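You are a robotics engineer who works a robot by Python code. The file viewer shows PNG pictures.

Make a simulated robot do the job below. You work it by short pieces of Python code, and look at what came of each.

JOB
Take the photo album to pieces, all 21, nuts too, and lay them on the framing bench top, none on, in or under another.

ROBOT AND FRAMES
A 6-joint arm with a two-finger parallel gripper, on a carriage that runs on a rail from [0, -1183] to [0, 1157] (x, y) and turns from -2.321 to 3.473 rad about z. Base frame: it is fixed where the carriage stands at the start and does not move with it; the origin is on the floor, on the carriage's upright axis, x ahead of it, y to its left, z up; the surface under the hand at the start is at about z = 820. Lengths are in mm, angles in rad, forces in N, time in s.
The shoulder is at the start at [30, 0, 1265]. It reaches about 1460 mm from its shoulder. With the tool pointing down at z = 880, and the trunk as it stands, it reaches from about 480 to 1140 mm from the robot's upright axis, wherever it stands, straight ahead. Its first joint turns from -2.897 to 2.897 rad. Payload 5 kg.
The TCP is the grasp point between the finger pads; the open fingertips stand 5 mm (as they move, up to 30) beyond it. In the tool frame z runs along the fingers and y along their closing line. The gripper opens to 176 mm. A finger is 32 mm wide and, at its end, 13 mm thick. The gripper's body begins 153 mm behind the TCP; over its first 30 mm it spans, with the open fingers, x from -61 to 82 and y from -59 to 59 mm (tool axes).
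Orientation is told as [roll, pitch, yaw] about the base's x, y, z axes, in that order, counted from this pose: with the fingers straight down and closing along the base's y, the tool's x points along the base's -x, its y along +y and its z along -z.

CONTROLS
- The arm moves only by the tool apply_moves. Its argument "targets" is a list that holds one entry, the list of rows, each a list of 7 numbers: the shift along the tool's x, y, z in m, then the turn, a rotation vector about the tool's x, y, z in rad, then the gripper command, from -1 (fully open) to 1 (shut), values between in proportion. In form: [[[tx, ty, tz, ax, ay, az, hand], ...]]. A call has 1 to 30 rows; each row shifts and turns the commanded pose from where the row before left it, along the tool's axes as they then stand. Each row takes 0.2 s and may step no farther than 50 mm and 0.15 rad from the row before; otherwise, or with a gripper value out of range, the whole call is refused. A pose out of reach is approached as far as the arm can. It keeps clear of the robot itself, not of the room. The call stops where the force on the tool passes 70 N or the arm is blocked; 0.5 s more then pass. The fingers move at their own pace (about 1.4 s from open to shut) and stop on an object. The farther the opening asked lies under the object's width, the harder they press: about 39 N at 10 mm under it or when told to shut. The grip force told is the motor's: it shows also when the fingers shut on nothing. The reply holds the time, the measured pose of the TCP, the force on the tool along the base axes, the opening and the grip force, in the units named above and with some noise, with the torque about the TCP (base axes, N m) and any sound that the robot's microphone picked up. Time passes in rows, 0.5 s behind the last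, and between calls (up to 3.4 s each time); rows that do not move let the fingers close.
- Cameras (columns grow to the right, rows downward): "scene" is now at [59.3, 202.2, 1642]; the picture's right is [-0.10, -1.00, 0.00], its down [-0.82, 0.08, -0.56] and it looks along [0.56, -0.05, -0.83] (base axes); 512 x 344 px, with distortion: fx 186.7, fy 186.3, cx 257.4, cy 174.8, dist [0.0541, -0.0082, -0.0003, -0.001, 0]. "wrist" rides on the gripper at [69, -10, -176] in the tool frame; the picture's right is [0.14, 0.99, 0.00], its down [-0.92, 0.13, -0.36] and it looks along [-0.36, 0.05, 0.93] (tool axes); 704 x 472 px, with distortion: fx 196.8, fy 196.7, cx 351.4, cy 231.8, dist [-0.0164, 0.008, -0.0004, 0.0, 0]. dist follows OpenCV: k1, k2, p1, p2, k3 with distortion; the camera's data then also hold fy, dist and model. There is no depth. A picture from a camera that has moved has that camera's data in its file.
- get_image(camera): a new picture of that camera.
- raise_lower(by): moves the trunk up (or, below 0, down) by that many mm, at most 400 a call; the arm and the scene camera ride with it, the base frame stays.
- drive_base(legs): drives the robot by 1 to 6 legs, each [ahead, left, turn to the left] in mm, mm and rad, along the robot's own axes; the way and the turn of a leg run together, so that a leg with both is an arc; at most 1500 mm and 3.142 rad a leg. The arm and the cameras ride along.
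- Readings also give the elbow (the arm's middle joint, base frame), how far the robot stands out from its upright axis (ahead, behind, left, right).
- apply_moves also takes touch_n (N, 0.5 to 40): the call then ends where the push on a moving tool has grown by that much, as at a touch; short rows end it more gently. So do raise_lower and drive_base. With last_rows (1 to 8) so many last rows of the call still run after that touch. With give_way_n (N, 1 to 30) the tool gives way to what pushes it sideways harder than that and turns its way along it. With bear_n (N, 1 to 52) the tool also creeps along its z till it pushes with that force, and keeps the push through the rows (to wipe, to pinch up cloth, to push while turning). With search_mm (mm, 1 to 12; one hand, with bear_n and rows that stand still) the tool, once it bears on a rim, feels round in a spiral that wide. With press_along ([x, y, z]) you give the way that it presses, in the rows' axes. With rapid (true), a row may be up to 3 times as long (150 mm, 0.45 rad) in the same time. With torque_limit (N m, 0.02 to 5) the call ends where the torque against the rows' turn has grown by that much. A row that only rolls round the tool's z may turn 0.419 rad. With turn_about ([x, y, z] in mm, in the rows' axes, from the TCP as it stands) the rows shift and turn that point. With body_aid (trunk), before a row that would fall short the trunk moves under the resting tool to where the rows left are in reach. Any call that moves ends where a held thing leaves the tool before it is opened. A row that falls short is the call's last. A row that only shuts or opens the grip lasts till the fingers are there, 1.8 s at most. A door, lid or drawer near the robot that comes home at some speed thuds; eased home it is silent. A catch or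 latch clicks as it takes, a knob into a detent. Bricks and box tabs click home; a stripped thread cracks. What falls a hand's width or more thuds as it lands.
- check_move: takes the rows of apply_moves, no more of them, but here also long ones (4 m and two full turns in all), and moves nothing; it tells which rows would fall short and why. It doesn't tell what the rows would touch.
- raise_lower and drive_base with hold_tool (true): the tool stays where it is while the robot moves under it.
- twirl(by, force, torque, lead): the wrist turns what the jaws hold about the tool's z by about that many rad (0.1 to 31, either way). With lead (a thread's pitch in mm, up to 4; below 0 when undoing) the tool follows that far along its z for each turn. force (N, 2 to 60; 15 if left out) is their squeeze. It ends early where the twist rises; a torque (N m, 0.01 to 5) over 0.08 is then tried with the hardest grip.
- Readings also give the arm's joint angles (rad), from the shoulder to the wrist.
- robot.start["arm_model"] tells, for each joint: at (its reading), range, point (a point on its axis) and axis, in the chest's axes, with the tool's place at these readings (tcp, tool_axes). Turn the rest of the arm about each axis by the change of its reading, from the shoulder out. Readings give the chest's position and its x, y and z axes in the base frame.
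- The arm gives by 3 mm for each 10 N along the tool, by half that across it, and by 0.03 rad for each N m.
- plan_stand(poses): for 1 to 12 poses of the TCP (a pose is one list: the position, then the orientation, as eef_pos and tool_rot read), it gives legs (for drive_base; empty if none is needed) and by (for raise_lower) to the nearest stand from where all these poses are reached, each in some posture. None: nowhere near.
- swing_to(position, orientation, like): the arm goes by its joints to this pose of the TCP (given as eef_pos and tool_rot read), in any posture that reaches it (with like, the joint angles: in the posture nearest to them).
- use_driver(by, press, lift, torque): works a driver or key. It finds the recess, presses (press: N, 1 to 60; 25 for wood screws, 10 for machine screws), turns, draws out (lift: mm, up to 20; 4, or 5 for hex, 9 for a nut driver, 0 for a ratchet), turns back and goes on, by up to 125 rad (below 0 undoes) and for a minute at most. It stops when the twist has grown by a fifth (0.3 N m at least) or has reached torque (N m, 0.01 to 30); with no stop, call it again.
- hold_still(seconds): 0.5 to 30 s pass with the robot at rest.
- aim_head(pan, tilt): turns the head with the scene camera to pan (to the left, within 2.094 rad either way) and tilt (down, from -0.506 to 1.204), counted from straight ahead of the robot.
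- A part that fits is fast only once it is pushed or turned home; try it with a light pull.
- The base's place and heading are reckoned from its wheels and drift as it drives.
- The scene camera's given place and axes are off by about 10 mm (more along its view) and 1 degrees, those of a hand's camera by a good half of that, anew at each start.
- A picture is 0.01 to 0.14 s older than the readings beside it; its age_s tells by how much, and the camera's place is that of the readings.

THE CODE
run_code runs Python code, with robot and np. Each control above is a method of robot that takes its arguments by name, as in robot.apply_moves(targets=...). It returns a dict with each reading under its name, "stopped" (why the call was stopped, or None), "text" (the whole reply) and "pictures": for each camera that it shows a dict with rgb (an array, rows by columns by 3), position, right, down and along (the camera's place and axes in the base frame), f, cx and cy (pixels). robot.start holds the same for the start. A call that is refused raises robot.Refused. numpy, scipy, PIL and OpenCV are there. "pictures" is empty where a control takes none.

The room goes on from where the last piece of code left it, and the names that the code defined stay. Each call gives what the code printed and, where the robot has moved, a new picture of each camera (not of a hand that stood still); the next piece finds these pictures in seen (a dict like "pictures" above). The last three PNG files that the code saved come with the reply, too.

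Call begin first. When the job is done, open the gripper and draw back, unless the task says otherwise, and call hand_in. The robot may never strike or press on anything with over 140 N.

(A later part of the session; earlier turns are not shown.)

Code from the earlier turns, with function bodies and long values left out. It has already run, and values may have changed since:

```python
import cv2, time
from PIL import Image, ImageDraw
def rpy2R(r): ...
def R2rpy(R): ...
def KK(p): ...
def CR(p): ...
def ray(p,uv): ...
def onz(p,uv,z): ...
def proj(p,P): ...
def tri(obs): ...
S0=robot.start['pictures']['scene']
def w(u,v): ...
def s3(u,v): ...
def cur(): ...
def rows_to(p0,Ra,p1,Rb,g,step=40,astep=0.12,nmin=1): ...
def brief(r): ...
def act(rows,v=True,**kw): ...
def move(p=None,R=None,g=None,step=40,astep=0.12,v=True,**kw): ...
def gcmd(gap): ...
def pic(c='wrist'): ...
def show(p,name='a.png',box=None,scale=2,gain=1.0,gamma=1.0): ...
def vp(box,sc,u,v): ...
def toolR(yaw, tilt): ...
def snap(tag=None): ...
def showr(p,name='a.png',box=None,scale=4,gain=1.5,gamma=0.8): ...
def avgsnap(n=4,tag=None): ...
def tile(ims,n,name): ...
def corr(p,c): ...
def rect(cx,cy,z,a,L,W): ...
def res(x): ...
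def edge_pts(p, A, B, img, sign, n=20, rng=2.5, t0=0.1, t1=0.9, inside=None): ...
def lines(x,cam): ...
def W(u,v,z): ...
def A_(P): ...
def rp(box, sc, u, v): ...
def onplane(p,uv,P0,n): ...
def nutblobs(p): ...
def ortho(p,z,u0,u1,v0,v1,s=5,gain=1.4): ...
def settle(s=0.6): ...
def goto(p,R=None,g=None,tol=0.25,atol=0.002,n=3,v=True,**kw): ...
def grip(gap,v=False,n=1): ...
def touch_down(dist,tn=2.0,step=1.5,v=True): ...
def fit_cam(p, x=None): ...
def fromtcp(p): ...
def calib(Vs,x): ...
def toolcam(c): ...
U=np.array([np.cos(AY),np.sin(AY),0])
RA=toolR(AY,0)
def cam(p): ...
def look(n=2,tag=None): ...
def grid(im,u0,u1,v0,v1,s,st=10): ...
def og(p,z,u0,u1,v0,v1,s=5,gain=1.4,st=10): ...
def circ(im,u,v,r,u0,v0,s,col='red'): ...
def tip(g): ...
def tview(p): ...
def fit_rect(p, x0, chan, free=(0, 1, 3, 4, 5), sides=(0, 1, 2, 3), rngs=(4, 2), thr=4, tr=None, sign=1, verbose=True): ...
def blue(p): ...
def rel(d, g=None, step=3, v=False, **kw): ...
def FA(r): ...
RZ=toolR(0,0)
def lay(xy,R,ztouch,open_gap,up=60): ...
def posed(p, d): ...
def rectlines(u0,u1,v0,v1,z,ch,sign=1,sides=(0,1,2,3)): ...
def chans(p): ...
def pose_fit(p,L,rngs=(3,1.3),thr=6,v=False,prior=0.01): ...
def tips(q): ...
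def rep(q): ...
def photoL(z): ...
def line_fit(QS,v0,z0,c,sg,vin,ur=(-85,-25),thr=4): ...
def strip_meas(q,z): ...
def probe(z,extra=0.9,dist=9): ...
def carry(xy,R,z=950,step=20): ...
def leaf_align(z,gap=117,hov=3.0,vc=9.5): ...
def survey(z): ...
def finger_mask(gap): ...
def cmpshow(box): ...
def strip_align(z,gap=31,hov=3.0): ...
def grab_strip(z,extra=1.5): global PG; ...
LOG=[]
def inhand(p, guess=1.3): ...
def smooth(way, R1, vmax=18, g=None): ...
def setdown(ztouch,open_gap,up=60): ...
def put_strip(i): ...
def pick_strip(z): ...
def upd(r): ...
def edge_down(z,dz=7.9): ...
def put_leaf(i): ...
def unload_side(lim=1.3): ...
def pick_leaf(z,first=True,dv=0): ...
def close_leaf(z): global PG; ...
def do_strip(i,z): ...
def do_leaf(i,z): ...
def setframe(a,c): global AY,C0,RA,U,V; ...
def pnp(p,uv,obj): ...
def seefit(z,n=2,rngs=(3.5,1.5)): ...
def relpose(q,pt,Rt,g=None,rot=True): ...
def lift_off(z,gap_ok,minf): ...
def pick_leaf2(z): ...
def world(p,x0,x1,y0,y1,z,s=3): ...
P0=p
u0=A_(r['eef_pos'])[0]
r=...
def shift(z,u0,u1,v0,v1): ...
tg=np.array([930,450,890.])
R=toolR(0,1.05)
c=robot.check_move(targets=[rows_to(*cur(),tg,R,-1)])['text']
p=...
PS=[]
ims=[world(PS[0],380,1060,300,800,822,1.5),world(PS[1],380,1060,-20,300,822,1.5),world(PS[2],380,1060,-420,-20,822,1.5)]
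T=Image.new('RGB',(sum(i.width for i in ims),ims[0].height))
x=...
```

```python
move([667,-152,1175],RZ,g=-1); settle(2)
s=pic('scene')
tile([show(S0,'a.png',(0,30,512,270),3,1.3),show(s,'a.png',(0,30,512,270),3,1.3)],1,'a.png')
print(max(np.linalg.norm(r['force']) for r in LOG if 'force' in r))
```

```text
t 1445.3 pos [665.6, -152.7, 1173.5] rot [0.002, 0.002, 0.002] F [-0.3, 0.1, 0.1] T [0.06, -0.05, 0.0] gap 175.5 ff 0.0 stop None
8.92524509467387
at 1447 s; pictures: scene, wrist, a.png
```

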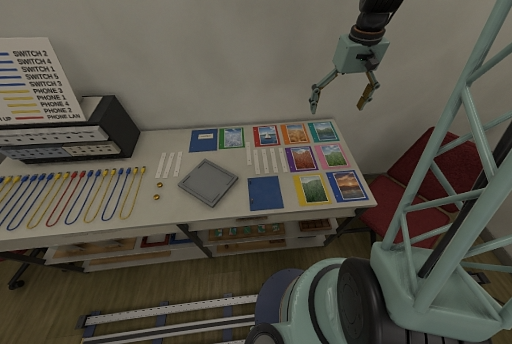

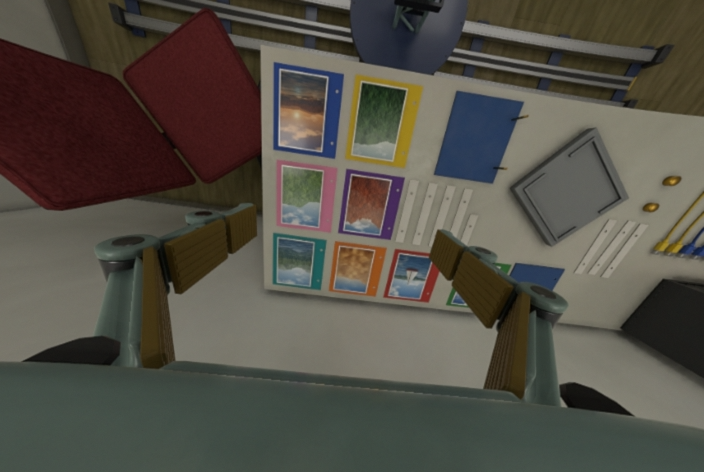

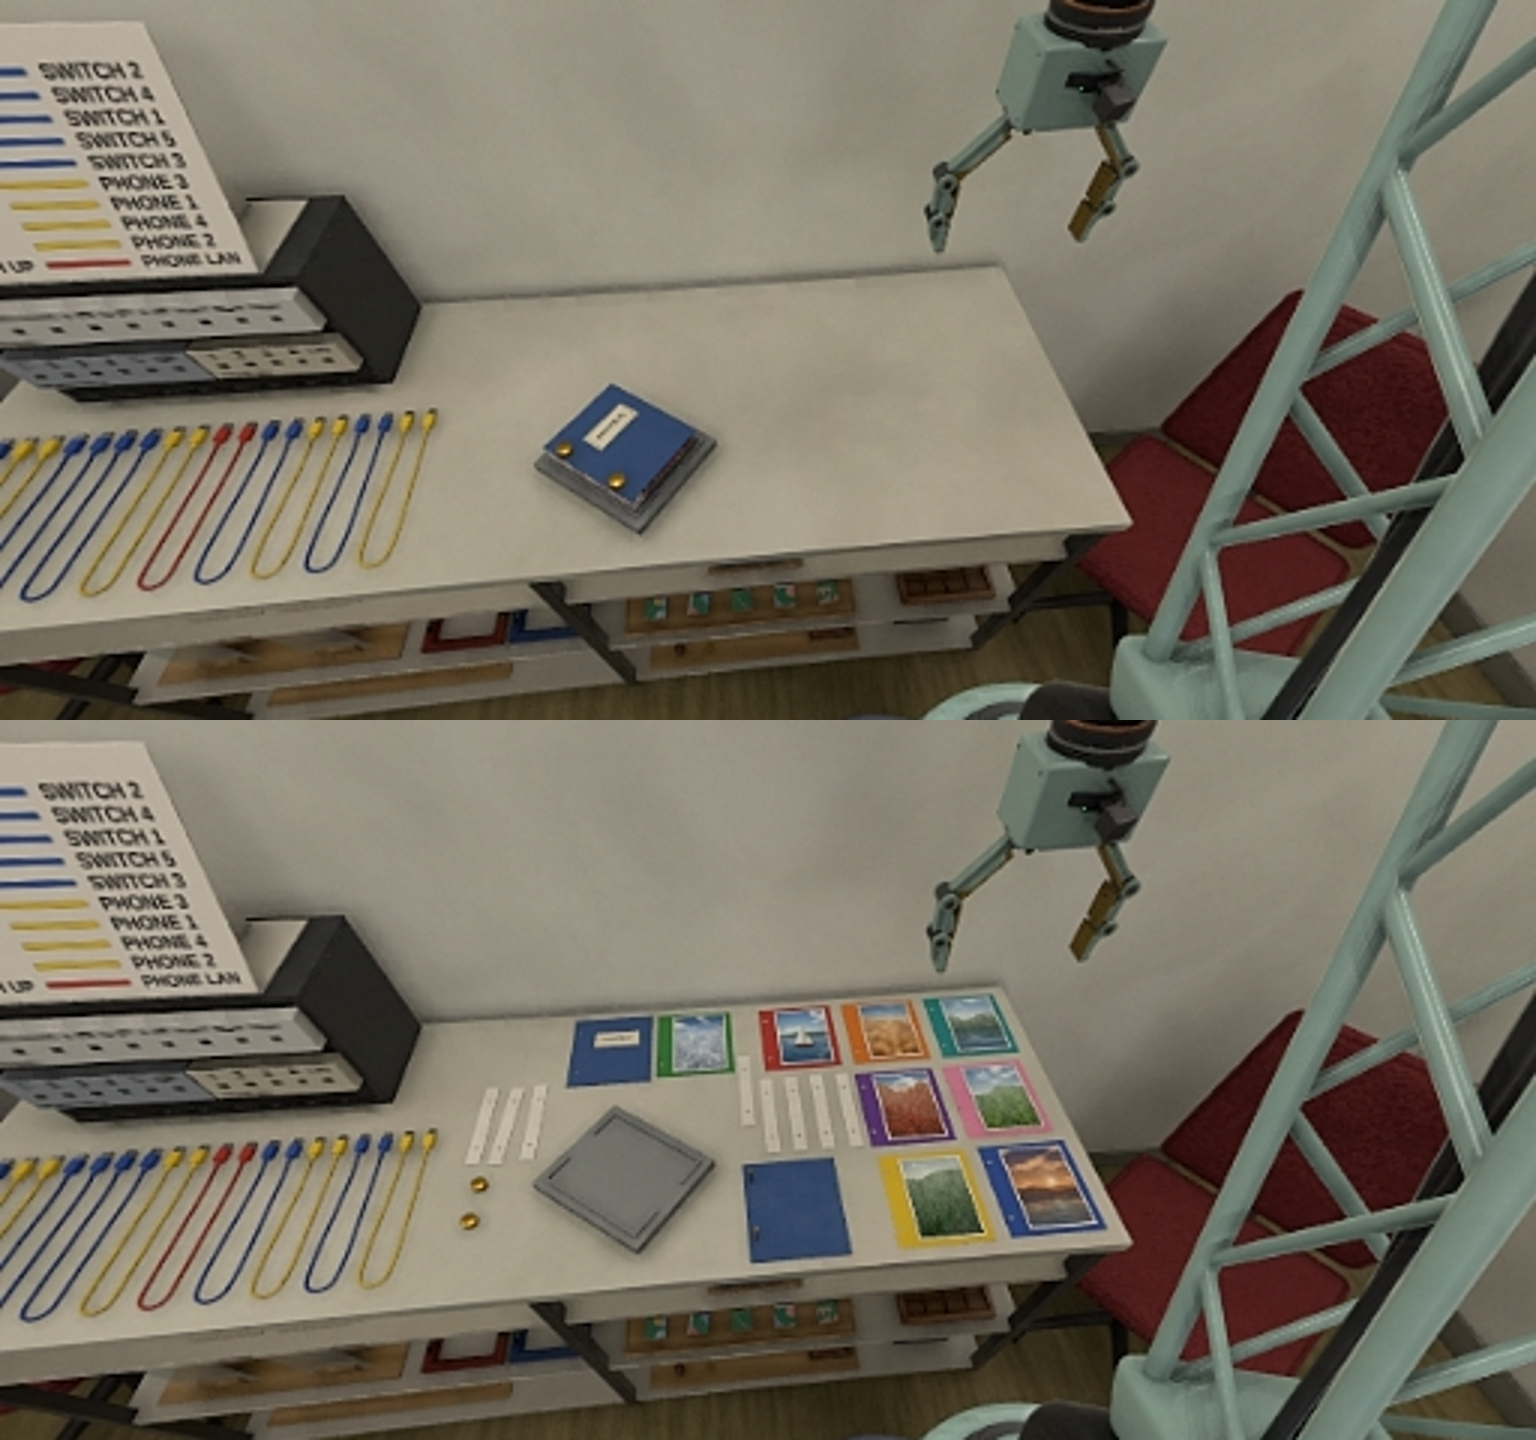

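Request:
hand_in()

```text
Handed in.
```

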